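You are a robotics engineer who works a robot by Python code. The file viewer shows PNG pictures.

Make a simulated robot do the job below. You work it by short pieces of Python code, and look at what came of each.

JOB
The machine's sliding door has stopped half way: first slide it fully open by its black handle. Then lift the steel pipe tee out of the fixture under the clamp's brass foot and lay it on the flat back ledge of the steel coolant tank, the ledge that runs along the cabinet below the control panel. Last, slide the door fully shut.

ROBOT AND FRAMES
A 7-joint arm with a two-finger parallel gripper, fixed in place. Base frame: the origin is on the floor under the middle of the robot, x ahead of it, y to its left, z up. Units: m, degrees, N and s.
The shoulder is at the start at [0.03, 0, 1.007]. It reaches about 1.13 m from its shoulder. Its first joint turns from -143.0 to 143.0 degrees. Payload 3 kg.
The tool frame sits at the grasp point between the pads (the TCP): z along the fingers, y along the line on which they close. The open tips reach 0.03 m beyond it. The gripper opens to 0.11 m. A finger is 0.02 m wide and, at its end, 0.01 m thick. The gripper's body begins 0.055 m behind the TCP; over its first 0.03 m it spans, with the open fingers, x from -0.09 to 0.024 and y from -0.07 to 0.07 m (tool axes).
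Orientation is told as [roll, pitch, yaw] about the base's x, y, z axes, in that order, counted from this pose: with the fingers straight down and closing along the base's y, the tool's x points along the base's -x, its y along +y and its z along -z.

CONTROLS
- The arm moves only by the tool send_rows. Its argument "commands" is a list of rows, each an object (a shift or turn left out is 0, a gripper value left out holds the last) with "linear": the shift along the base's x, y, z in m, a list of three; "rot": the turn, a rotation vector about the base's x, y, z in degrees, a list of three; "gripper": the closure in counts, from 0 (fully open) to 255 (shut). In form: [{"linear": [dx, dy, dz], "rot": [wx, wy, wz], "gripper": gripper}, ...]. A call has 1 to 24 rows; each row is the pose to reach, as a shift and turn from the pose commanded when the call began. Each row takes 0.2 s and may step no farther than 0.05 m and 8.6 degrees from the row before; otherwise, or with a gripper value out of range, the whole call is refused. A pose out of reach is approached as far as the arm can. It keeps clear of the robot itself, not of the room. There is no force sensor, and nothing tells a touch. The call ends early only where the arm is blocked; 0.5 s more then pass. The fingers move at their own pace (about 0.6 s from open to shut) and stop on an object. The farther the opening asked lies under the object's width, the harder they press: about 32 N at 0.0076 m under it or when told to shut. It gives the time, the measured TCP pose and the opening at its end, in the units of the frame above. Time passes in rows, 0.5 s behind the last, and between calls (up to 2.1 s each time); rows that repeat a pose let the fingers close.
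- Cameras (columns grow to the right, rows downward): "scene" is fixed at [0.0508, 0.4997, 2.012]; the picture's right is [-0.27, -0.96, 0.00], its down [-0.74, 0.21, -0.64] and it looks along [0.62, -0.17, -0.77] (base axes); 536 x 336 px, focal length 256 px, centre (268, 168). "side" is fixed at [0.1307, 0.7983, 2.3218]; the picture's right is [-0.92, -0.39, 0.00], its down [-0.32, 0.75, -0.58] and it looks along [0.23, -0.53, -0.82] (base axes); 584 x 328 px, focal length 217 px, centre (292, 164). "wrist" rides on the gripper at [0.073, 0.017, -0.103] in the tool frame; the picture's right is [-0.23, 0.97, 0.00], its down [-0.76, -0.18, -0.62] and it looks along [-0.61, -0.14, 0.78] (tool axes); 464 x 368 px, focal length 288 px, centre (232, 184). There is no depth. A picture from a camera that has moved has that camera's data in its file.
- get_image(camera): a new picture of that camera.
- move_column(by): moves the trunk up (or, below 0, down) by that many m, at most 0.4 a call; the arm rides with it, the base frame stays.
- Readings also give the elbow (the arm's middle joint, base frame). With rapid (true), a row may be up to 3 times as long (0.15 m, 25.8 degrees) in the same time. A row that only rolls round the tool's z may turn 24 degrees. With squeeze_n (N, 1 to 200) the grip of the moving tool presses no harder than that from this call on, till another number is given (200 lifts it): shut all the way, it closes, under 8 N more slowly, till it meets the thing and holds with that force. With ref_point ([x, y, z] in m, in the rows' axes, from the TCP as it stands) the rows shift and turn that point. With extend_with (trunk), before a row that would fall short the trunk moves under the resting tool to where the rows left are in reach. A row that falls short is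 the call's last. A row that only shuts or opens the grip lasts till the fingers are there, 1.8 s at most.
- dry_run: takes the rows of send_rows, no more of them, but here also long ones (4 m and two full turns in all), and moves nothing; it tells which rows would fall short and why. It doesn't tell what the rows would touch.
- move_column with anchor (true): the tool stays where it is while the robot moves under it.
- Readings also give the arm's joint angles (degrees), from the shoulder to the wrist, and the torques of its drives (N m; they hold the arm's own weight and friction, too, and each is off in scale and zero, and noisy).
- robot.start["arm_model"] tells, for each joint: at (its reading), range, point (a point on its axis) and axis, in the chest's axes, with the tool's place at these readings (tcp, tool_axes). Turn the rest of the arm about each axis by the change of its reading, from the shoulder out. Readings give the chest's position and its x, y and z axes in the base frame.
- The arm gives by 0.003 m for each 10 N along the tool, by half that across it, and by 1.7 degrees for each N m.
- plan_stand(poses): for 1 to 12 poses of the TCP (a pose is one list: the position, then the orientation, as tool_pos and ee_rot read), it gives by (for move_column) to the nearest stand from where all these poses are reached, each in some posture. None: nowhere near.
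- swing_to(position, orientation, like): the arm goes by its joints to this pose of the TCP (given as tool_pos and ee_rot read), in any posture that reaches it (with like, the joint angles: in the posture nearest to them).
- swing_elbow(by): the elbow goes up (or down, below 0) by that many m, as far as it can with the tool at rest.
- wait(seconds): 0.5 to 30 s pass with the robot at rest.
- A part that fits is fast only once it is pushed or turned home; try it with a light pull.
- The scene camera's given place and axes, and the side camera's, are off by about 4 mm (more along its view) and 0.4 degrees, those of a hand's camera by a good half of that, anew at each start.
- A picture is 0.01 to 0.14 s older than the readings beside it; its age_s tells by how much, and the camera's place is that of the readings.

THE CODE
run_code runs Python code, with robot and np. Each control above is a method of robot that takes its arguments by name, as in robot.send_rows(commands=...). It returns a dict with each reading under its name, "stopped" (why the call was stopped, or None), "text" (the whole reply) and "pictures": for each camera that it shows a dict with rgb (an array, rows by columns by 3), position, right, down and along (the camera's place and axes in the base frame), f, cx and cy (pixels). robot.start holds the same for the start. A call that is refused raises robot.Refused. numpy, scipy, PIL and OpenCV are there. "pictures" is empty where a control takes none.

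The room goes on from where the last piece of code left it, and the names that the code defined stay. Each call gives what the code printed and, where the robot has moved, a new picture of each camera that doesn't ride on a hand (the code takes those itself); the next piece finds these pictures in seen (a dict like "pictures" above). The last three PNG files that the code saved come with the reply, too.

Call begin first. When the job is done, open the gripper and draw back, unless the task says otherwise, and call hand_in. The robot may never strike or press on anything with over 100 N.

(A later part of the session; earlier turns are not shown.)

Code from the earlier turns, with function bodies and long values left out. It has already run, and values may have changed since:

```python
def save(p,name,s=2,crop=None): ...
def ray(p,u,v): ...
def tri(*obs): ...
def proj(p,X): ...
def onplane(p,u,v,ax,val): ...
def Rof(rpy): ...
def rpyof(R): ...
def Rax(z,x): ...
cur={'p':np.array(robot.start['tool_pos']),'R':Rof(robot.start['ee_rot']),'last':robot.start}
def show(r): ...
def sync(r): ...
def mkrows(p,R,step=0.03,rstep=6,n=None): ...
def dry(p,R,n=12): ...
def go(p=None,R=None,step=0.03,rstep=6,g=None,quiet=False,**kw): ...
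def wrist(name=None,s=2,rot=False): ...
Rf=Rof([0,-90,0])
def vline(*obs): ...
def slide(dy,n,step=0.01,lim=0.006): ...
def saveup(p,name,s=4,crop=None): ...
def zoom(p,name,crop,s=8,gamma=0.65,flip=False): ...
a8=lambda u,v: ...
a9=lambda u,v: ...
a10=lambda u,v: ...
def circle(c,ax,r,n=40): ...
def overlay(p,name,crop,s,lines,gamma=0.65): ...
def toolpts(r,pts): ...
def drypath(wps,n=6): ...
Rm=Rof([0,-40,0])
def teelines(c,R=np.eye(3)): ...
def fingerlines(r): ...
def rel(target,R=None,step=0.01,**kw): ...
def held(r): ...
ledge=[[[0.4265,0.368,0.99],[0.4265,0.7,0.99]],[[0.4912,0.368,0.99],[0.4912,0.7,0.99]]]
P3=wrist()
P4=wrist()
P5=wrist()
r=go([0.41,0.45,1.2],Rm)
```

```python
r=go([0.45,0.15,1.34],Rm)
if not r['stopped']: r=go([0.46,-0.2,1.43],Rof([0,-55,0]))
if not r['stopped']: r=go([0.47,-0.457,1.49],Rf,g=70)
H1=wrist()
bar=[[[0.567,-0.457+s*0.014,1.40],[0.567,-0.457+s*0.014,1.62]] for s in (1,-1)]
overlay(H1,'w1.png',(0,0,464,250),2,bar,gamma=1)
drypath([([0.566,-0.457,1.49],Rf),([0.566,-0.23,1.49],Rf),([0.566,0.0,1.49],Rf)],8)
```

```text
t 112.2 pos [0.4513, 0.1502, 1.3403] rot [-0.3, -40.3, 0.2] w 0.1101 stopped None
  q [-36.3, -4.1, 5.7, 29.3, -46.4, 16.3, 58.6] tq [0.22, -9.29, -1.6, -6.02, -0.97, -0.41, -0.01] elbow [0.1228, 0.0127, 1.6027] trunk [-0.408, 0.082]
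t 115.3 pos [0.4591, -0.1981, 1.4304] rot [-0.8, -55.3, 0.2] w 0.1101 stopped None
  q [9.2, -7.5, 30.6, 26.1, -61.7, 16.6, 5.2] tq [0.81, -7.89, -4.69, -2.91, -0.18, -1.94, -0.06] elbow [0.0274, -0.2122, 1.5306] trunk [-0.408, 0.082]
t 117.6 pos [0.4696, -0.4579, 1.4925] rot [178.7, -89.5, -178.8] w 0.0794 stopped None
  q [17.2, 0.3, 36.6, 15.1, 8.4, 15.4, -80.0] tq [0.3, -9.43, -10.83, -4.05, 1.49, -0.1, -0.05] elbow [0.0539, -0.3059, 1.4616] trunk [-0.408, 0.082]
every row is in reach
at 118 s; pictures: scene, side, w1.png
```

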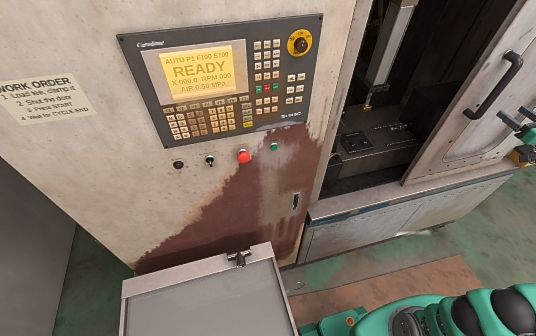

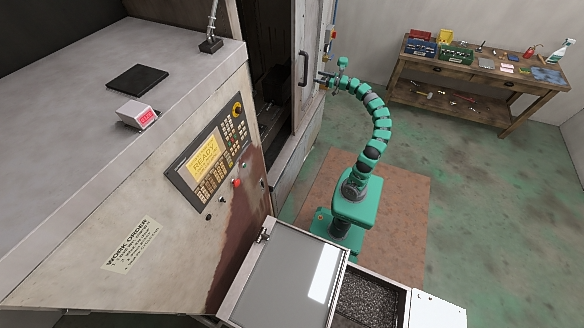

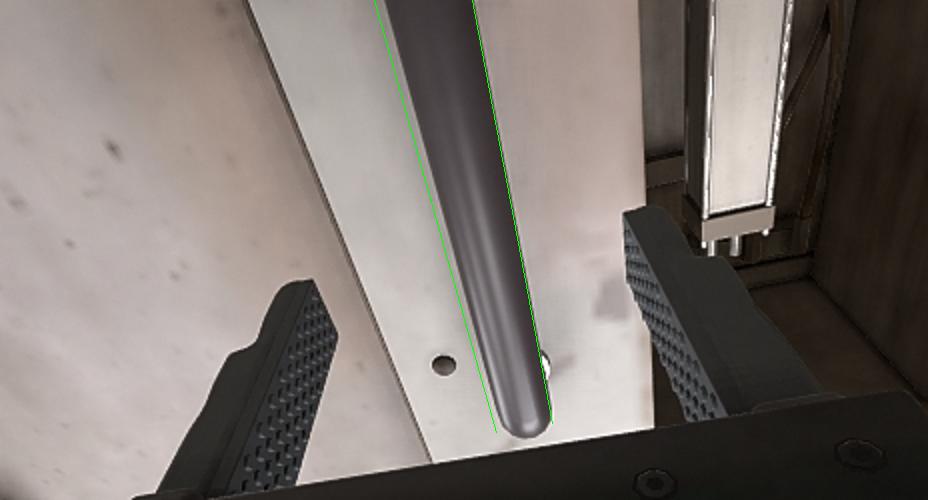

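```python
sync(cur['last'])
r=go([0.566,-0.4565,1.49],Rf,step=0.015)
r=robot.send_rows(commands=[{'gripper':255}]);show(r);cur['last']=r
r=slide(0.01,2,step=0.0101,lim=0.013)
if not r['stopped']: r=slide(0.03,6,step=0.0101,lim=0.013)
```

```text
t 119.5 pos [0.5671, -0.4541, 1.4885] rot [-50.2, -89.6, 49.8] w 0.0794 stopped None
  q [3.3, 3.7, 34.8, 11.1, 15.6, 15.3, -81.2] tq [0.59, -9.86, -11.78, -4.22, 1.48, 0.04, -0.13] elbow [0.1472, -0.2984, 1.4667] trunk [-0.408, 0.082]
t 120.4 pos [0.5684, -0.4568, 1.4883] rot [-29.5, -89.7, 29.1] w 0.0265 stopped None
  q [3.2, 3.7, 34.8, 10.9, 15.7, 15.4, -80.9] tq [-2.77, -12.77, -13.87, 6.05, 1.73, 4.07, -0.2] elbow [0.1495, -0.3001, 1.4631] trunk [-0.409, 0.081]
-0.4465 [0.5692, -0.4487, 1.4881] [ 0.0032 -0.0022 -0.0019] [-0.   0.1 -1. ] 0.0267 [-2.65, -11.66, -14.09, 5.79, 1.52, 4.72, -0.2] [4.4, 3.1, 34.8, 12.2, 14.5, 14.0, -80.9]
-0.4365 [0.5686, -0.4399, 1.4883] [ 0.0026 -0.0034 -0.0017] [-0.   0.2 -0.9] 0.0267 [-3.68, -22.58, -18.63, 6.16, 2.3, 6.64, -0.03] [5.3, 2.6, 34.8, 13.1, 13.7, 13.2, -80.7]
-0.4065 [0.5689, -0.4103, 1.4879] [ 0.0029 -0.0038 -0.0021] [ 0.   0.3 -1.2] 0.0267 [-5.11, -29.73, -16.96, 6.15, 2.23, 7.23, -0.23] [13.0, 2.4, 32.4, 17.0, 21.8, 10.7, -85.2]
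-0.3765 [0.5679, -0.3807, 1.4875] [ 0.0019 -0.0042 -0.0025] [-0.   0.2 -1.4] 0.0267 [-5.37, -19.48, -11.87, 13.98, 0.95, 8.67, -0.21] [15.3, 1.5, 32.0, 19.3, 23.7, 8.5, -87.2]
-0.3465 [0.5688, -0.3517, 1.4879] [ 0.0028 -0.0052 -0.0021] [-0.   0.2 -1.1] 0.0267 [-6.05, -18.64, -9.81, 18.42, 0.63, 9.62, -0.13] [15.9, 0.4, 32.3, 21.3, 22.8, 6.4, -87.3]
-0.3165 [0.5675, -0.3213, 1.4878] [ 0.0015 -0.0048 -0.0022] [-0.   0.1 -1.1] 0.0267 [-5.42, -18.17, -8.36, 17.39, 0.34, 8.99, -0.19] [16.2, -0.5, 32.5, 23.0, 22.1, 4.4, -87.1]
-0.2865 [0.5674, -0.2886, 1.4876] [ 0.0014 -0.0021 -0.0024] [-0.   0.1 -1. ] 0.0268 [-4.22, -18.67, -7.83, 18.21, 0.17, 7.98, -0.11] [16.3, -1.3, 32.7, 24.7, 21.6, 2.4, -86.8]
-0.2565 [0.568, -0.26, 1.489] [ 0.002  -0.0035 -0.001 ] [ 0.1  0.2 -1. ] 0.0267 [-6.93, -22.0, -7.36, 17.78, 0.16, 9.61, -0.02] [15.9, -2.0, 32.8, 26.1, 21.3, 0.6, -86.1]
at 128 s; pictures: scene, side
```

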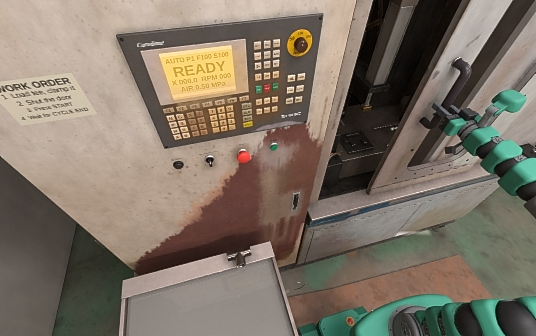

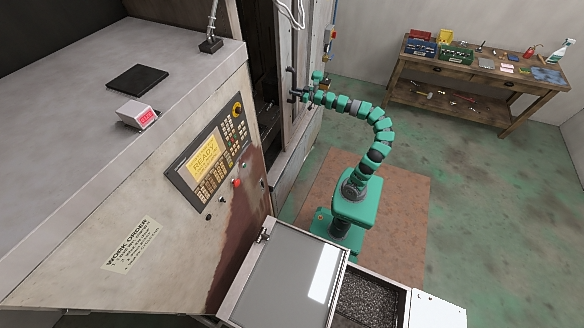

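```python
r=go(cur['p']+[0.001,0,-0.001],quiet=True)
r=slide(0.03,6,step=0.0101,lim=0.011)
H2=wrist('w1.png')
```

```text
-0.2265 [0.5692, -0.2316, 1.4882] [ 0.0022 -0.0051 -0.0008] [ 0.   0.1 -1.2] 0.0267 [-7.33, -24.02, -5.87, 17.56, -0.33, 10.03, -0.11] [15.1, -2.6, 32.8, 27.4, 21.0, -1.2, -85.5]
-0.1965 [0.568, -0.2018, 1.4886] [ 0.001  -0.0053 -0.0004] [ 0.   0.1 -1.1] 0.0267 [-7.46, -12.49, -4.46, 24.03, -0.41, 10.47, -0.1] [13.0, -3.4, 33.8, 28.4, 28.8, -3.3, -94.5]
-0.1665 [0.5688, -0.1724, 1.4875] [ 0.0018 -0.0059 -0.0015] [-0.   0.1 -1.2] 0.0267 [-7.2, -11.66, -3.45, 25.51, -0.6, 10.74, -0.12] [11.6, -3.8, 32.6, 29.5, 23.5, -4.9, -86.3]
-0.1365 [0.5686, -0.1417, 1.4883] [ 0.0016 -0.0052 -0.0007] [-0.1 -0.1 -1.1] 0.0268 [-7.42, -21.22, -3.61, 15.2, -1.39, 8.99, -0.08] [10.2, -4.1, 31.1, 30.6, 19.9, -6.6, -79.3]
-0.1065 [0.5682, -0.1131, 1.4882] [ 0.0012 -0.0066 -0.0008] [ 0.1  0.1 -1.3] 0.0267 [-8.36, -12.93, -2.57, 20.13, -1.69, 11.08, -0.07] [7.1, -4.5, 30.1, 31.4, 20.9, -8.4, -77.7]
-0.0765 [0.5689, -0.082, 1.4884] [ 0.0019 -0.0055 -0.0006] [ 0.1 -0.1 -1.2] 0.0267 [-8.91, -11.97, -2.06, 22.54, -1.63, 11.44, -0.07] [3.7, -4.8, 28.9, 32.0, 22.1, -10.0, -76.0]
at 134 s; pictures: scene, side, w1.png
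```

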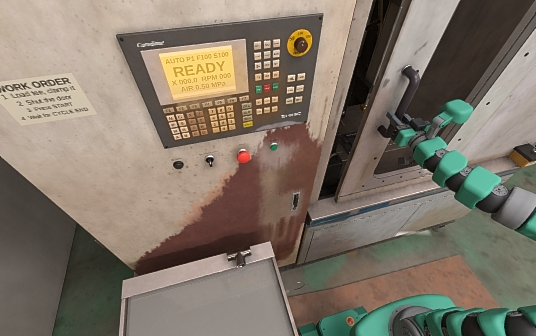

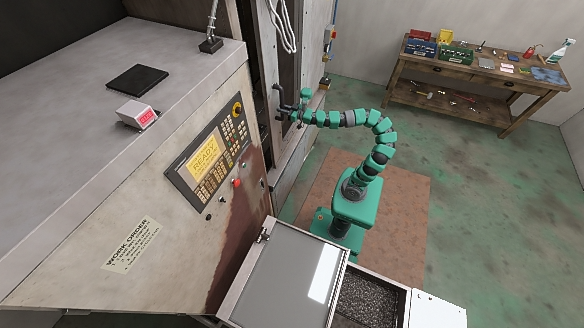

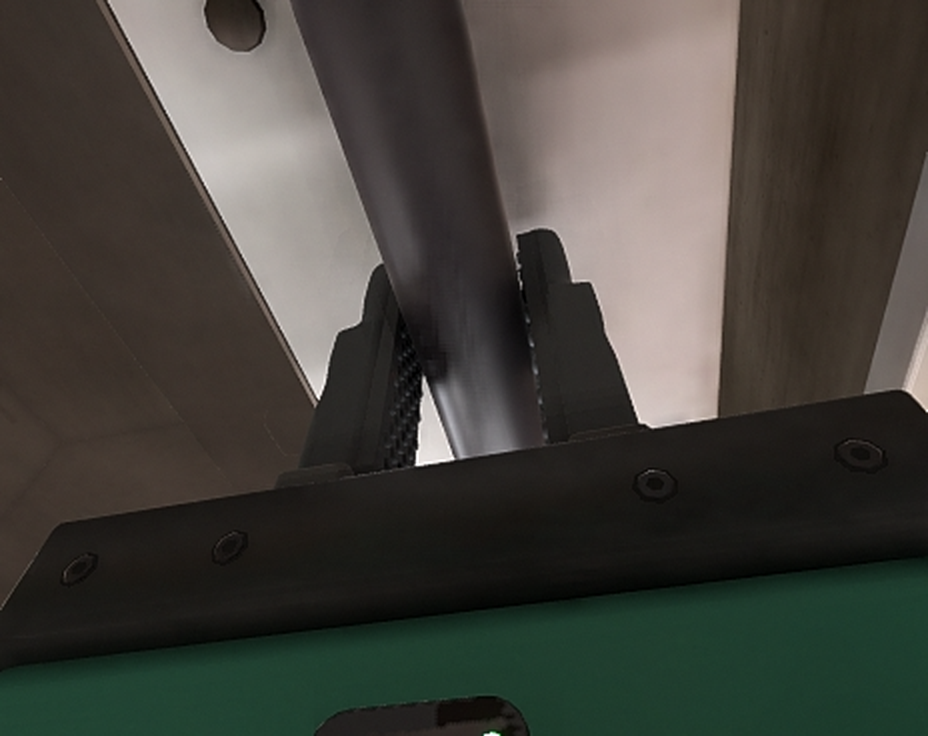

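```python
r=slide(0.01,4,step=0.0101,lim=0.011)
if not r['stopped']: r=slide(0.005,14,step=0.0101,lim=0.0115)
H3=wrist('w1.png')
```

```text
-0.0665 [0.5674, -0.0713, 1.4885] [ 0.0004 -0.0048 -0.0005] [ 0.1  0.1 -1.1] 0.0267 [-7.42, -17.69, -2.14, 12.46, -2.11, 9.15, -0.05] [2.2, -4.9, 28.3, 32.2, 22.8, -10.5, -75.3]
-0.0565 [0.5685, -0.0635, 1.4896] [ 0.0015 -0.007   0.0006] [ 0.1  0.1 -1.3] 0.0267 [-8.83, -19.39, -2.18, 13.08, -2.72, 10.73, -0.09] [0.9, -5.0, 27.9, 32.3, 23.4, -11.0, -74.8]
-0.0465 [0.5683, -0.0528, 1.4881] [ 0.0013 -0.0063 -0.0009] [ 0.   0.1 -1.1] 0.0267 [-7.77, -20.29, -3.19, 10.27, -3.06, 9.43, -0.01] [-1.1, -5.2, 28.1, 32.4, 25.1, -11.8, -76.6]
-0.0365 [0.5674, -0.0429, 1.4888] [ 0.0004 -0.0064 -0.0002] [ 0.1  0.2 -1. ] 0.0267 [-8.35, -15.0, -1.8, 13.17, -2.59, 9.99, -0.04] [-2.7, -5.2, 27.7, 32.5, 25.7, -12.3, -76.2]
-0.0315 [0.568, -0.0405, 1.4885] [ 0.001  -0.009  -0.0005] [ 0.   0.1 -1.1] 0.0267 [-11.39, -17.66, -2.16, 20.55, -3.07, 13.98, -0.04] [-3.1, -5.2, 27.6, 32.5, 25.7, -12.5, -76.0]
-0.0265 [0.5677, -0.0368, 1.4885] [ 0.0007 -0.0103 -0.0005] [ 0.1  0.2 -1. ] 0.0267 [-10.19, -17.45, -2.22, 20.52, -2.77, 12.81, -0.05] [-3.9, -5.2, 27.4, 32.6, 26.0, -12.8, -75.8]
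-0.0215 [0.5686, -0.0285, 1.4882] [ 0.0016 -0.007  -0.0008] [ 0.1  0.1 -1.3] 0.0267 [-9.66, -11.1, -1.27, 22.39, -2.32, 13.15, -0.05] [-4.9, -5.3, 27.1, 32.7, 26.3, -13.1, -75.4]
-0.0165 [0.5687, -0.0231, 1.4874] [ 0.0017 -0.0066 -0.0016] [ 0.1  0.1 -1.1] 0.0267 [-10.36, -12.87, -1.65, 25.27, -2.43, 14.42, -0.01] [-5.9, -5.3, 26.8, 32.7, 26.7, -13.4, -75.2]
-0.0115 [0.5684, -0.019, 1.4894] [ 0.0014 -0.0075  0.0004] [ 0.1  0.1 -0.8] 0.0267 [-9.85, -10.13, -2.36, 22.12, -2.2, 12.37, -0.08] [-6.8, -5.3, 26.6, 32.7, 27.0, -13.7, -74.9]
-0.0065 [0.5679, -0.0131, 1.4887] [ 0.0009 -0.0066 -0.0003] [ 0. -0. -1.] 0.0267 [-10.84, -10.58, -1.77, 23.48, -2.3, 13.53, -0.04] [-7.6, -5.3, 26.4, 32.8, 27.3, -13.9, -74.7]
-0.0015 [0.5688, -0.0086, 1.4881] [ 0.0018 -0.0071 -0.0009] [ 0. -0. -1.] 0.0267 [-10.08, -9.93, -2.23, 21.1, -2.2, 12.43, -0.07] [-8.6, -5.3, 26.1, 32.8, 27.7, -14.2, -74.5]
0.0035 [0.5678, -0.0044, 1.489] [ 0.0008 -0.0079  0.    ] [-0.1 -0.  -0.9] 0.0267 [-10.38, -9.93, -0.96, 22.38, -2.96, 13.88, -0.01] [-9.3, -5.3, 25.9, 32.8, 28.1, -14.4, -74.3]
0.0085 [0.5683, 0.0005, 1.4878] [ 0.0013 -0.008  -0.0012] [-0.1  0.  -1.2] 0.0267 [-10.49, -10.33, -2.08, 20.78, -2.77, 12.19, -0.07] [-10.3, -5.3, 25.6, 32.8, 28.5, -14.7, -74.1]
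0.0135 [0.568, 0.0032, 1.4886] [ 0.001  -0.0103 -0.0004] [ 0.  -0.  -1.2] 0.0267 [-10.91, -10.8, -1.69, 20.93, -2.95, 13.88, -0.07] [-10.9, -5.3, 25.5, 32.9, 28.7, -14.9, -73.9]
0.0185 [0.5696, 0.0096, 1.4895] [ 0.0026 -0.0089  0.0005] [ 0.  -0.  -1.1] 0.0267 [-9.87, -8.38, -1.67, 18.52, -2.85, 12.68, 0.0] [-12.2, -5.3, 25.1, 32.9, 29.3, -15.2, -73.6]
0.0235 [0.5676, 0.0132, 1.4882] [ 0.0006 -0.0103 -0.0008] [ 0.1  0.  -1.1] 0.0267 [-12.52, -7.22, -0.76, 24.67, -3.22, 15.43, 0.06] [-12.7, -5.3, 24.9, 32.8, 29.6, -15.4, -73.5]
!! t: 144.3
tool_pos: [0.5676, 0.0132, 1.4882]
ee_rot: [76.7, -89.9, -77.8]
gripper_width: 0.0267
joint angles: [-13.1, -5.3, 24.8, 32.9, 29.9, -15.5, -73.4]
joint torques: [-21.81, -10.18, -0.74, 43.25, -4.74, 26.36, 0.07]
elbow: [0.1453, -0.1218, 1.5288]
joints allow a turn about the tool's z of: [260.0, -260.0]
trunk travel left (down, up): [-0.409, 0.081]
chest position: [0.0007, -0.0036, 1.1158]
chest axes: [[1.0, -0.0001, -0.0004], [0.0001, 1.0, 0.0031], [0.0004, -0.0031, 1.0]]
0.0132 [0.5676, 0.0132, 1.4882] [0. 0. 0.] [0. 0. 0.] 0.0267 [-21.81, -10.18, -0.74, 43.25, -4.74, 26.36, 0.07] [-13.1, -5.3, 24.8, 32.9, 29.9, -15.5, -73.4]
!! t: 145.1
tool_pos: [0.5677, 0.0132, 1.4882]
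ee_rot: [82.1, -89.9, -83.4]
gripper_width: 0.0267
joint angles: [-12.8, -5.3, 24.6, 32.9, 29.9, -15.4, -73.0]
joint torques: [-7.96, -13.54, -2.25, 9.88, -2.97, 7.97, 0.02]
elbow: [0.1463, -0.1213, 1.5298]
joints allow a turn about the tool's z of: [260.0, -260.0]
trunk travel left (down, up): [-0.407, 0.083]
chest position: [-0.0007, -0.0005, 1.1151]
chest axes: [[1.0, -0.0001, -0.0003], [0.0001, 1.0, 0.001], [0.0003, -0.001, 1.0]]
stopped in row 1: the arm was blocked; the commanded pose is now the measured one
0.0132 [0.5677, 0.0132, 1.4882] [0. 0. 0.] [0. 0. 0.] 0.0267 [-7.96, -13.54, -2.25, 9.88, -2.97, 7.97, 0.02] [-12.8, -5.3, 24.6, 32.9, 29.9, -15.4, -73.0]
lag
at 145 s; pictures: scene, side, w1.png
```

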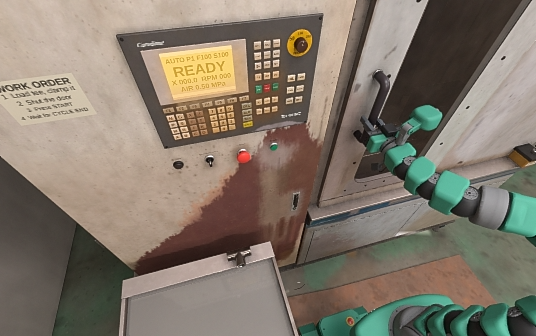

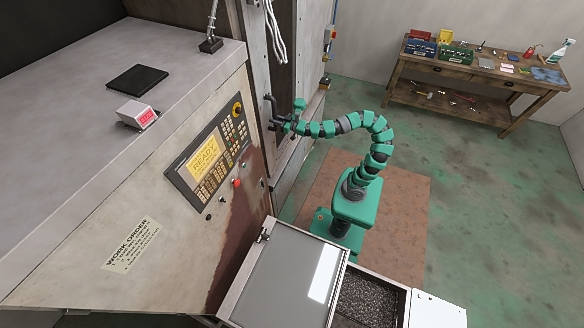

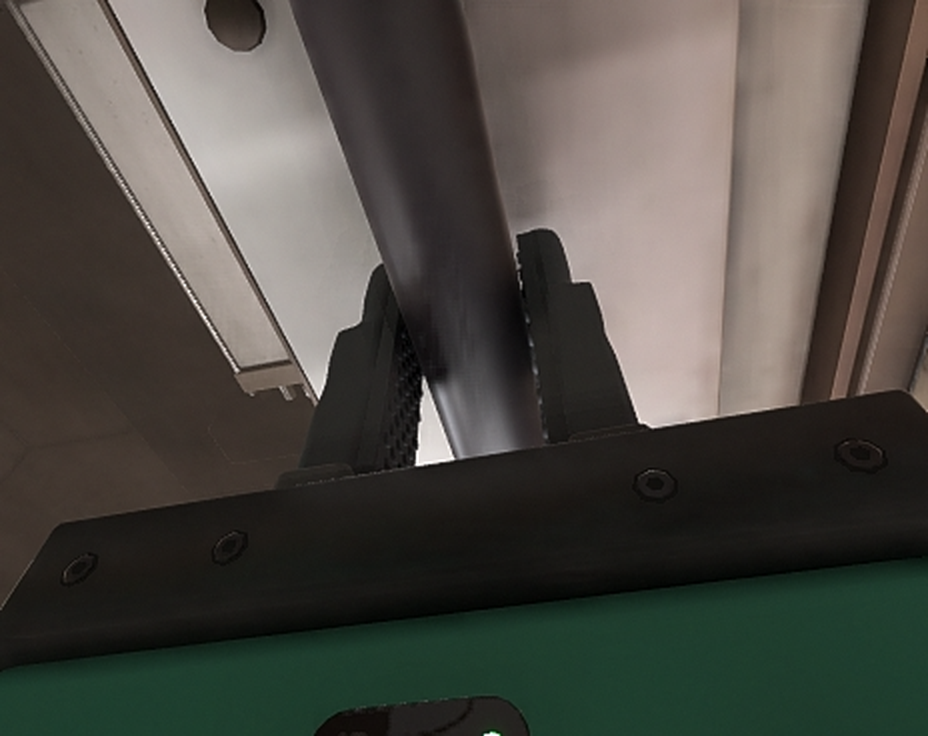

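```python
r=robot.send_rows(commands=[{'gripper':80}]);show(r);cur['last']=r
r=go(cur['p']+[-0.09,0,0],step=0.015)
r=go([0.40,0.0,1.45],Rof([0,-55,0]),g=0)
r=robot.wait(seconds=2)
H4=wrist('w1.png')
Sx=robot.get_image(camera='scene')['pictures']['scene'];Dx=robot.get_image(camera='side')['pictures']['side']
save(Sx,'sc.png',3)
print(vline((Sx,408,100)) if False else '', proj(Sx,[0.567,0.0132,1.5]), proj(Dx,[0.567,0.0132,1.5]))
save(Dx,'si.png',5,(200,40,380,280))
```

```text
t 145.9 pos [0.5686, 0.0194, 1.4888] rot [39.0, -90.0, -40.1] w 0.0756 stopped None
  q [-13.5, -5.3, 24.4, 32.8, 30.2, -15.5, -72.9] tq [0.56, -9.5, -2.98, -3.9, -1.48, -0.48, -0.15] elbow [0.1461, -0.1174, 1.5345] trunk [-0.407, 0.083]
t 147.6 pos [0.4782, 0.017, 1.49] rot [161.5, -89.9, -162.8] w 0.0756 stopped None
  q [-5.2, -9.6, 24.3, 36.5, 36.0, -15.8, -73.0] tq [-0.06, -6.23, -1.29, -5.27, -1.57, -0.57, -0.11] elbow [0.0561, -0.1245, 1.5325] trunk [-0.407, 0.083]
t 149.2 pos [0.4006, 0.0067, 1.4515] rot [0.0, -55.2, 0.5] w 0.11 stopped None
  q [-28.4, -12.8, 22.3, 30.5, 102.5, -22.6, -125.9] tq [1.13, -3.89, -1.71, -4.03, -1.55, 1.23, -0.07] elbow [0.0355, -0.1622, 1.5564] trunk [-0.407, 0.083]
 [373.26369398 118.31913934] [274.8481594  117.73739944]
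at 151 s; pictures: scene, side, w1.png, sc.png, si.png
```

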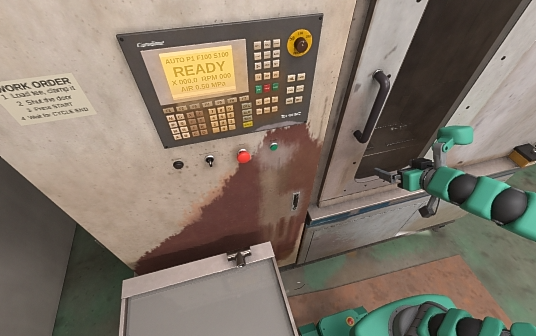

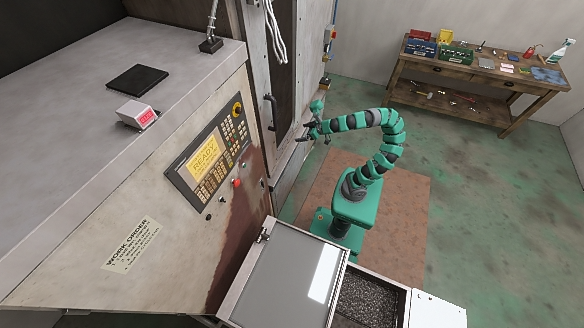

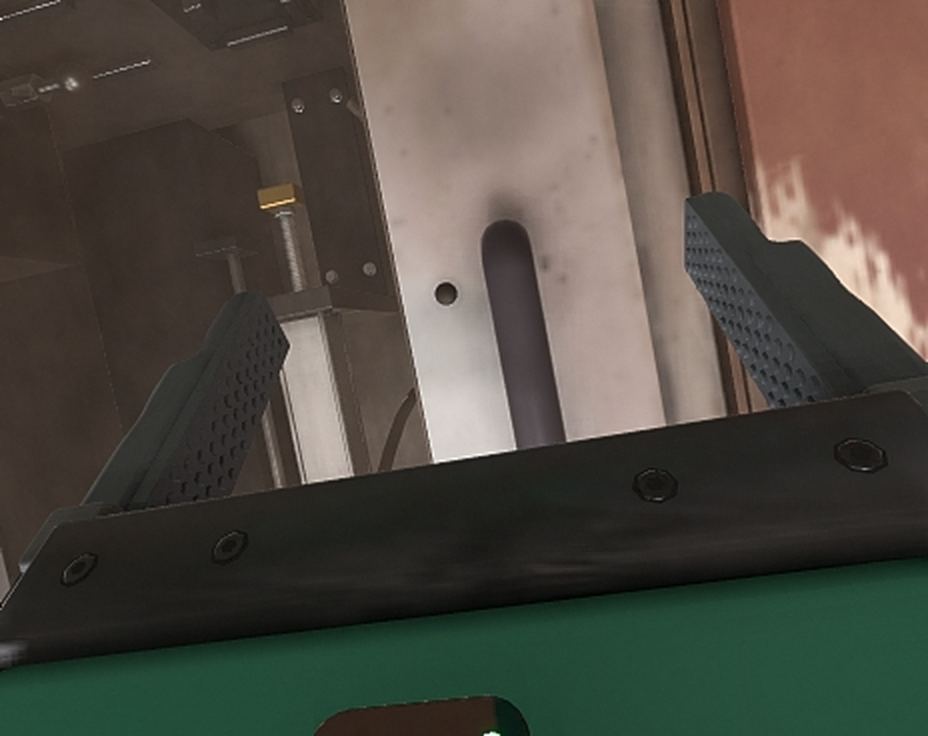

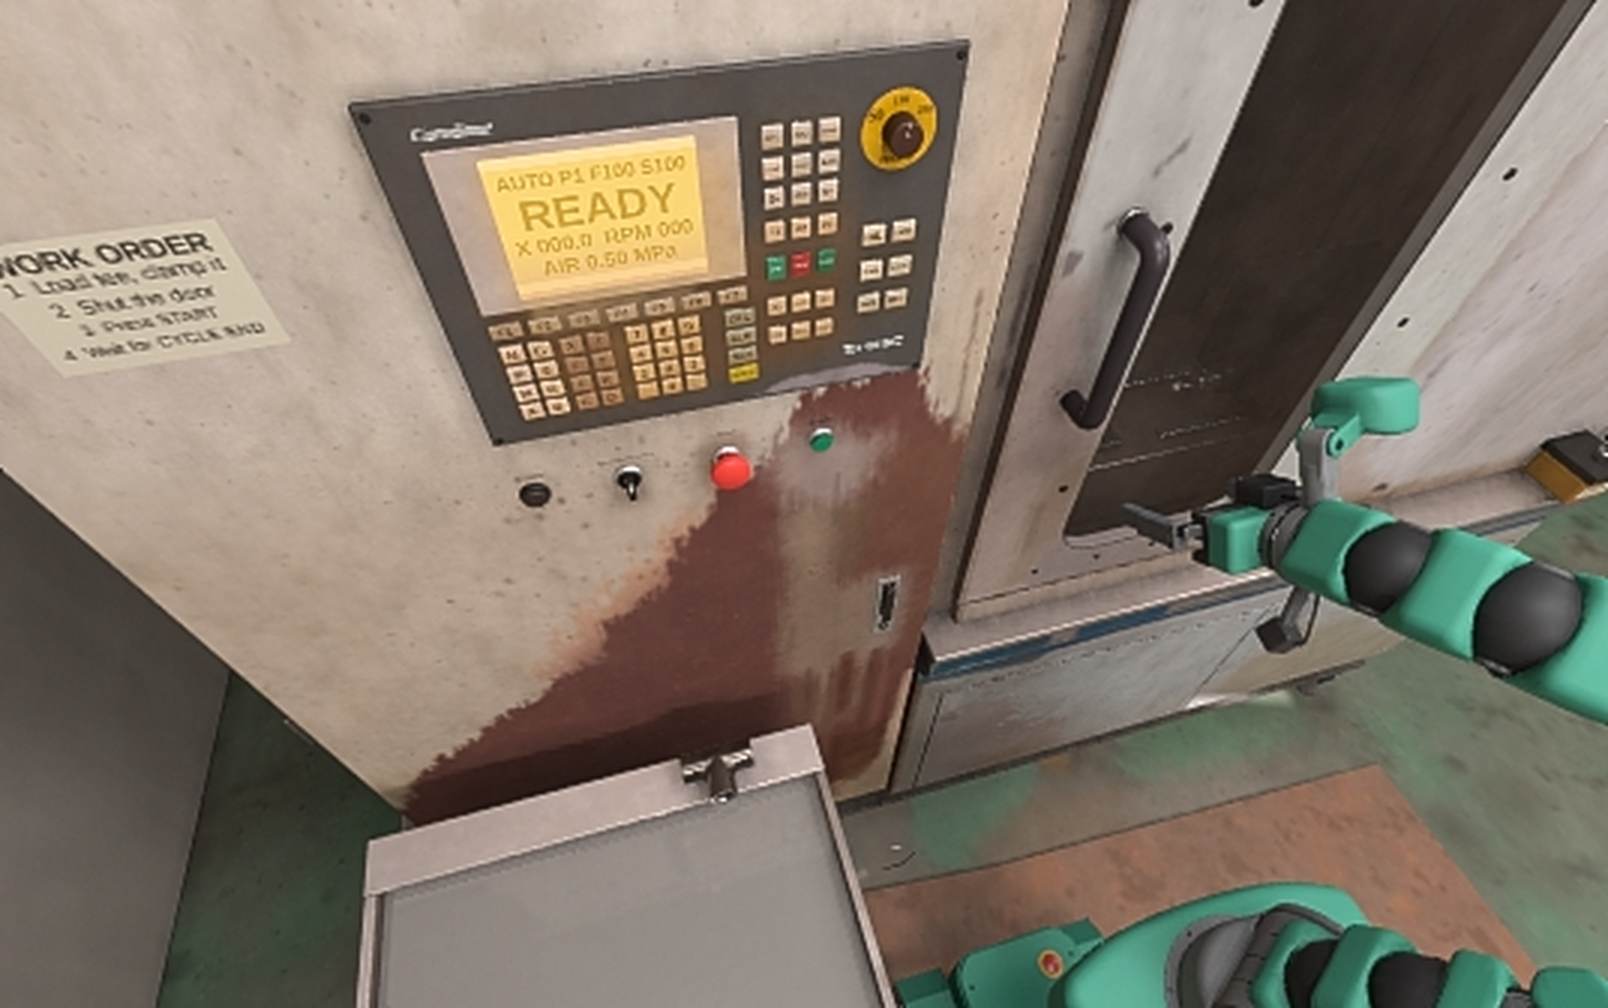

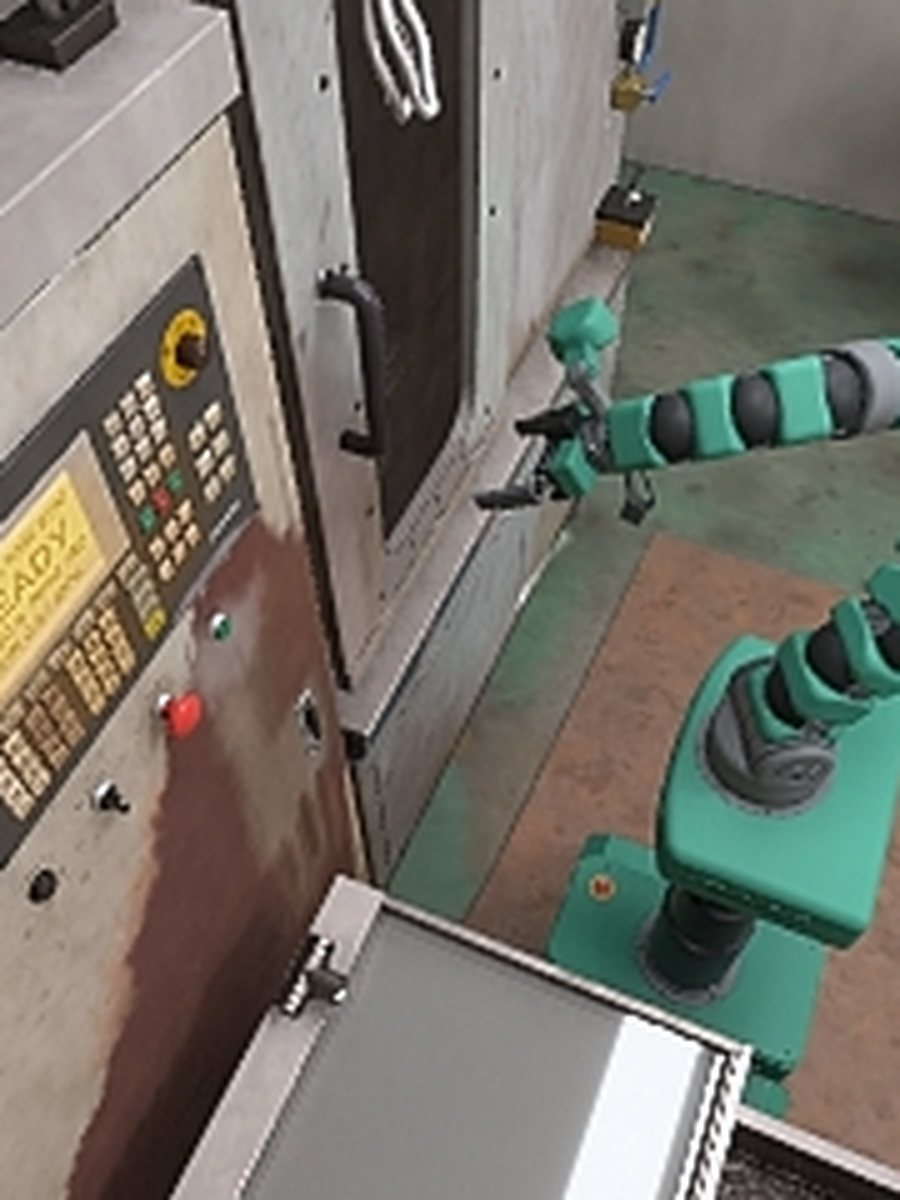

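```python
print('bar now',[onplane(H4,u/2,v/2,0,0.567) for u,v in [(511,280),(538,430)]])
print('screw now',onplane(H4,446/2,293/2,0,0.6124),'at start y=-0.2749 with handle at -0.2369')
```

```text
bar now [array([0.567 , 0.0143, 1.4244]), array([0.567 , 0.0142, 1.5013])]
screw now [ 0.6124 -0.0259  1.4206] at start y=-0.2749 with handle at -0.2369
at 151 s; pictures: none, as the robot has not moved
```

Request:
hand_in()

```text
Handed in.
```

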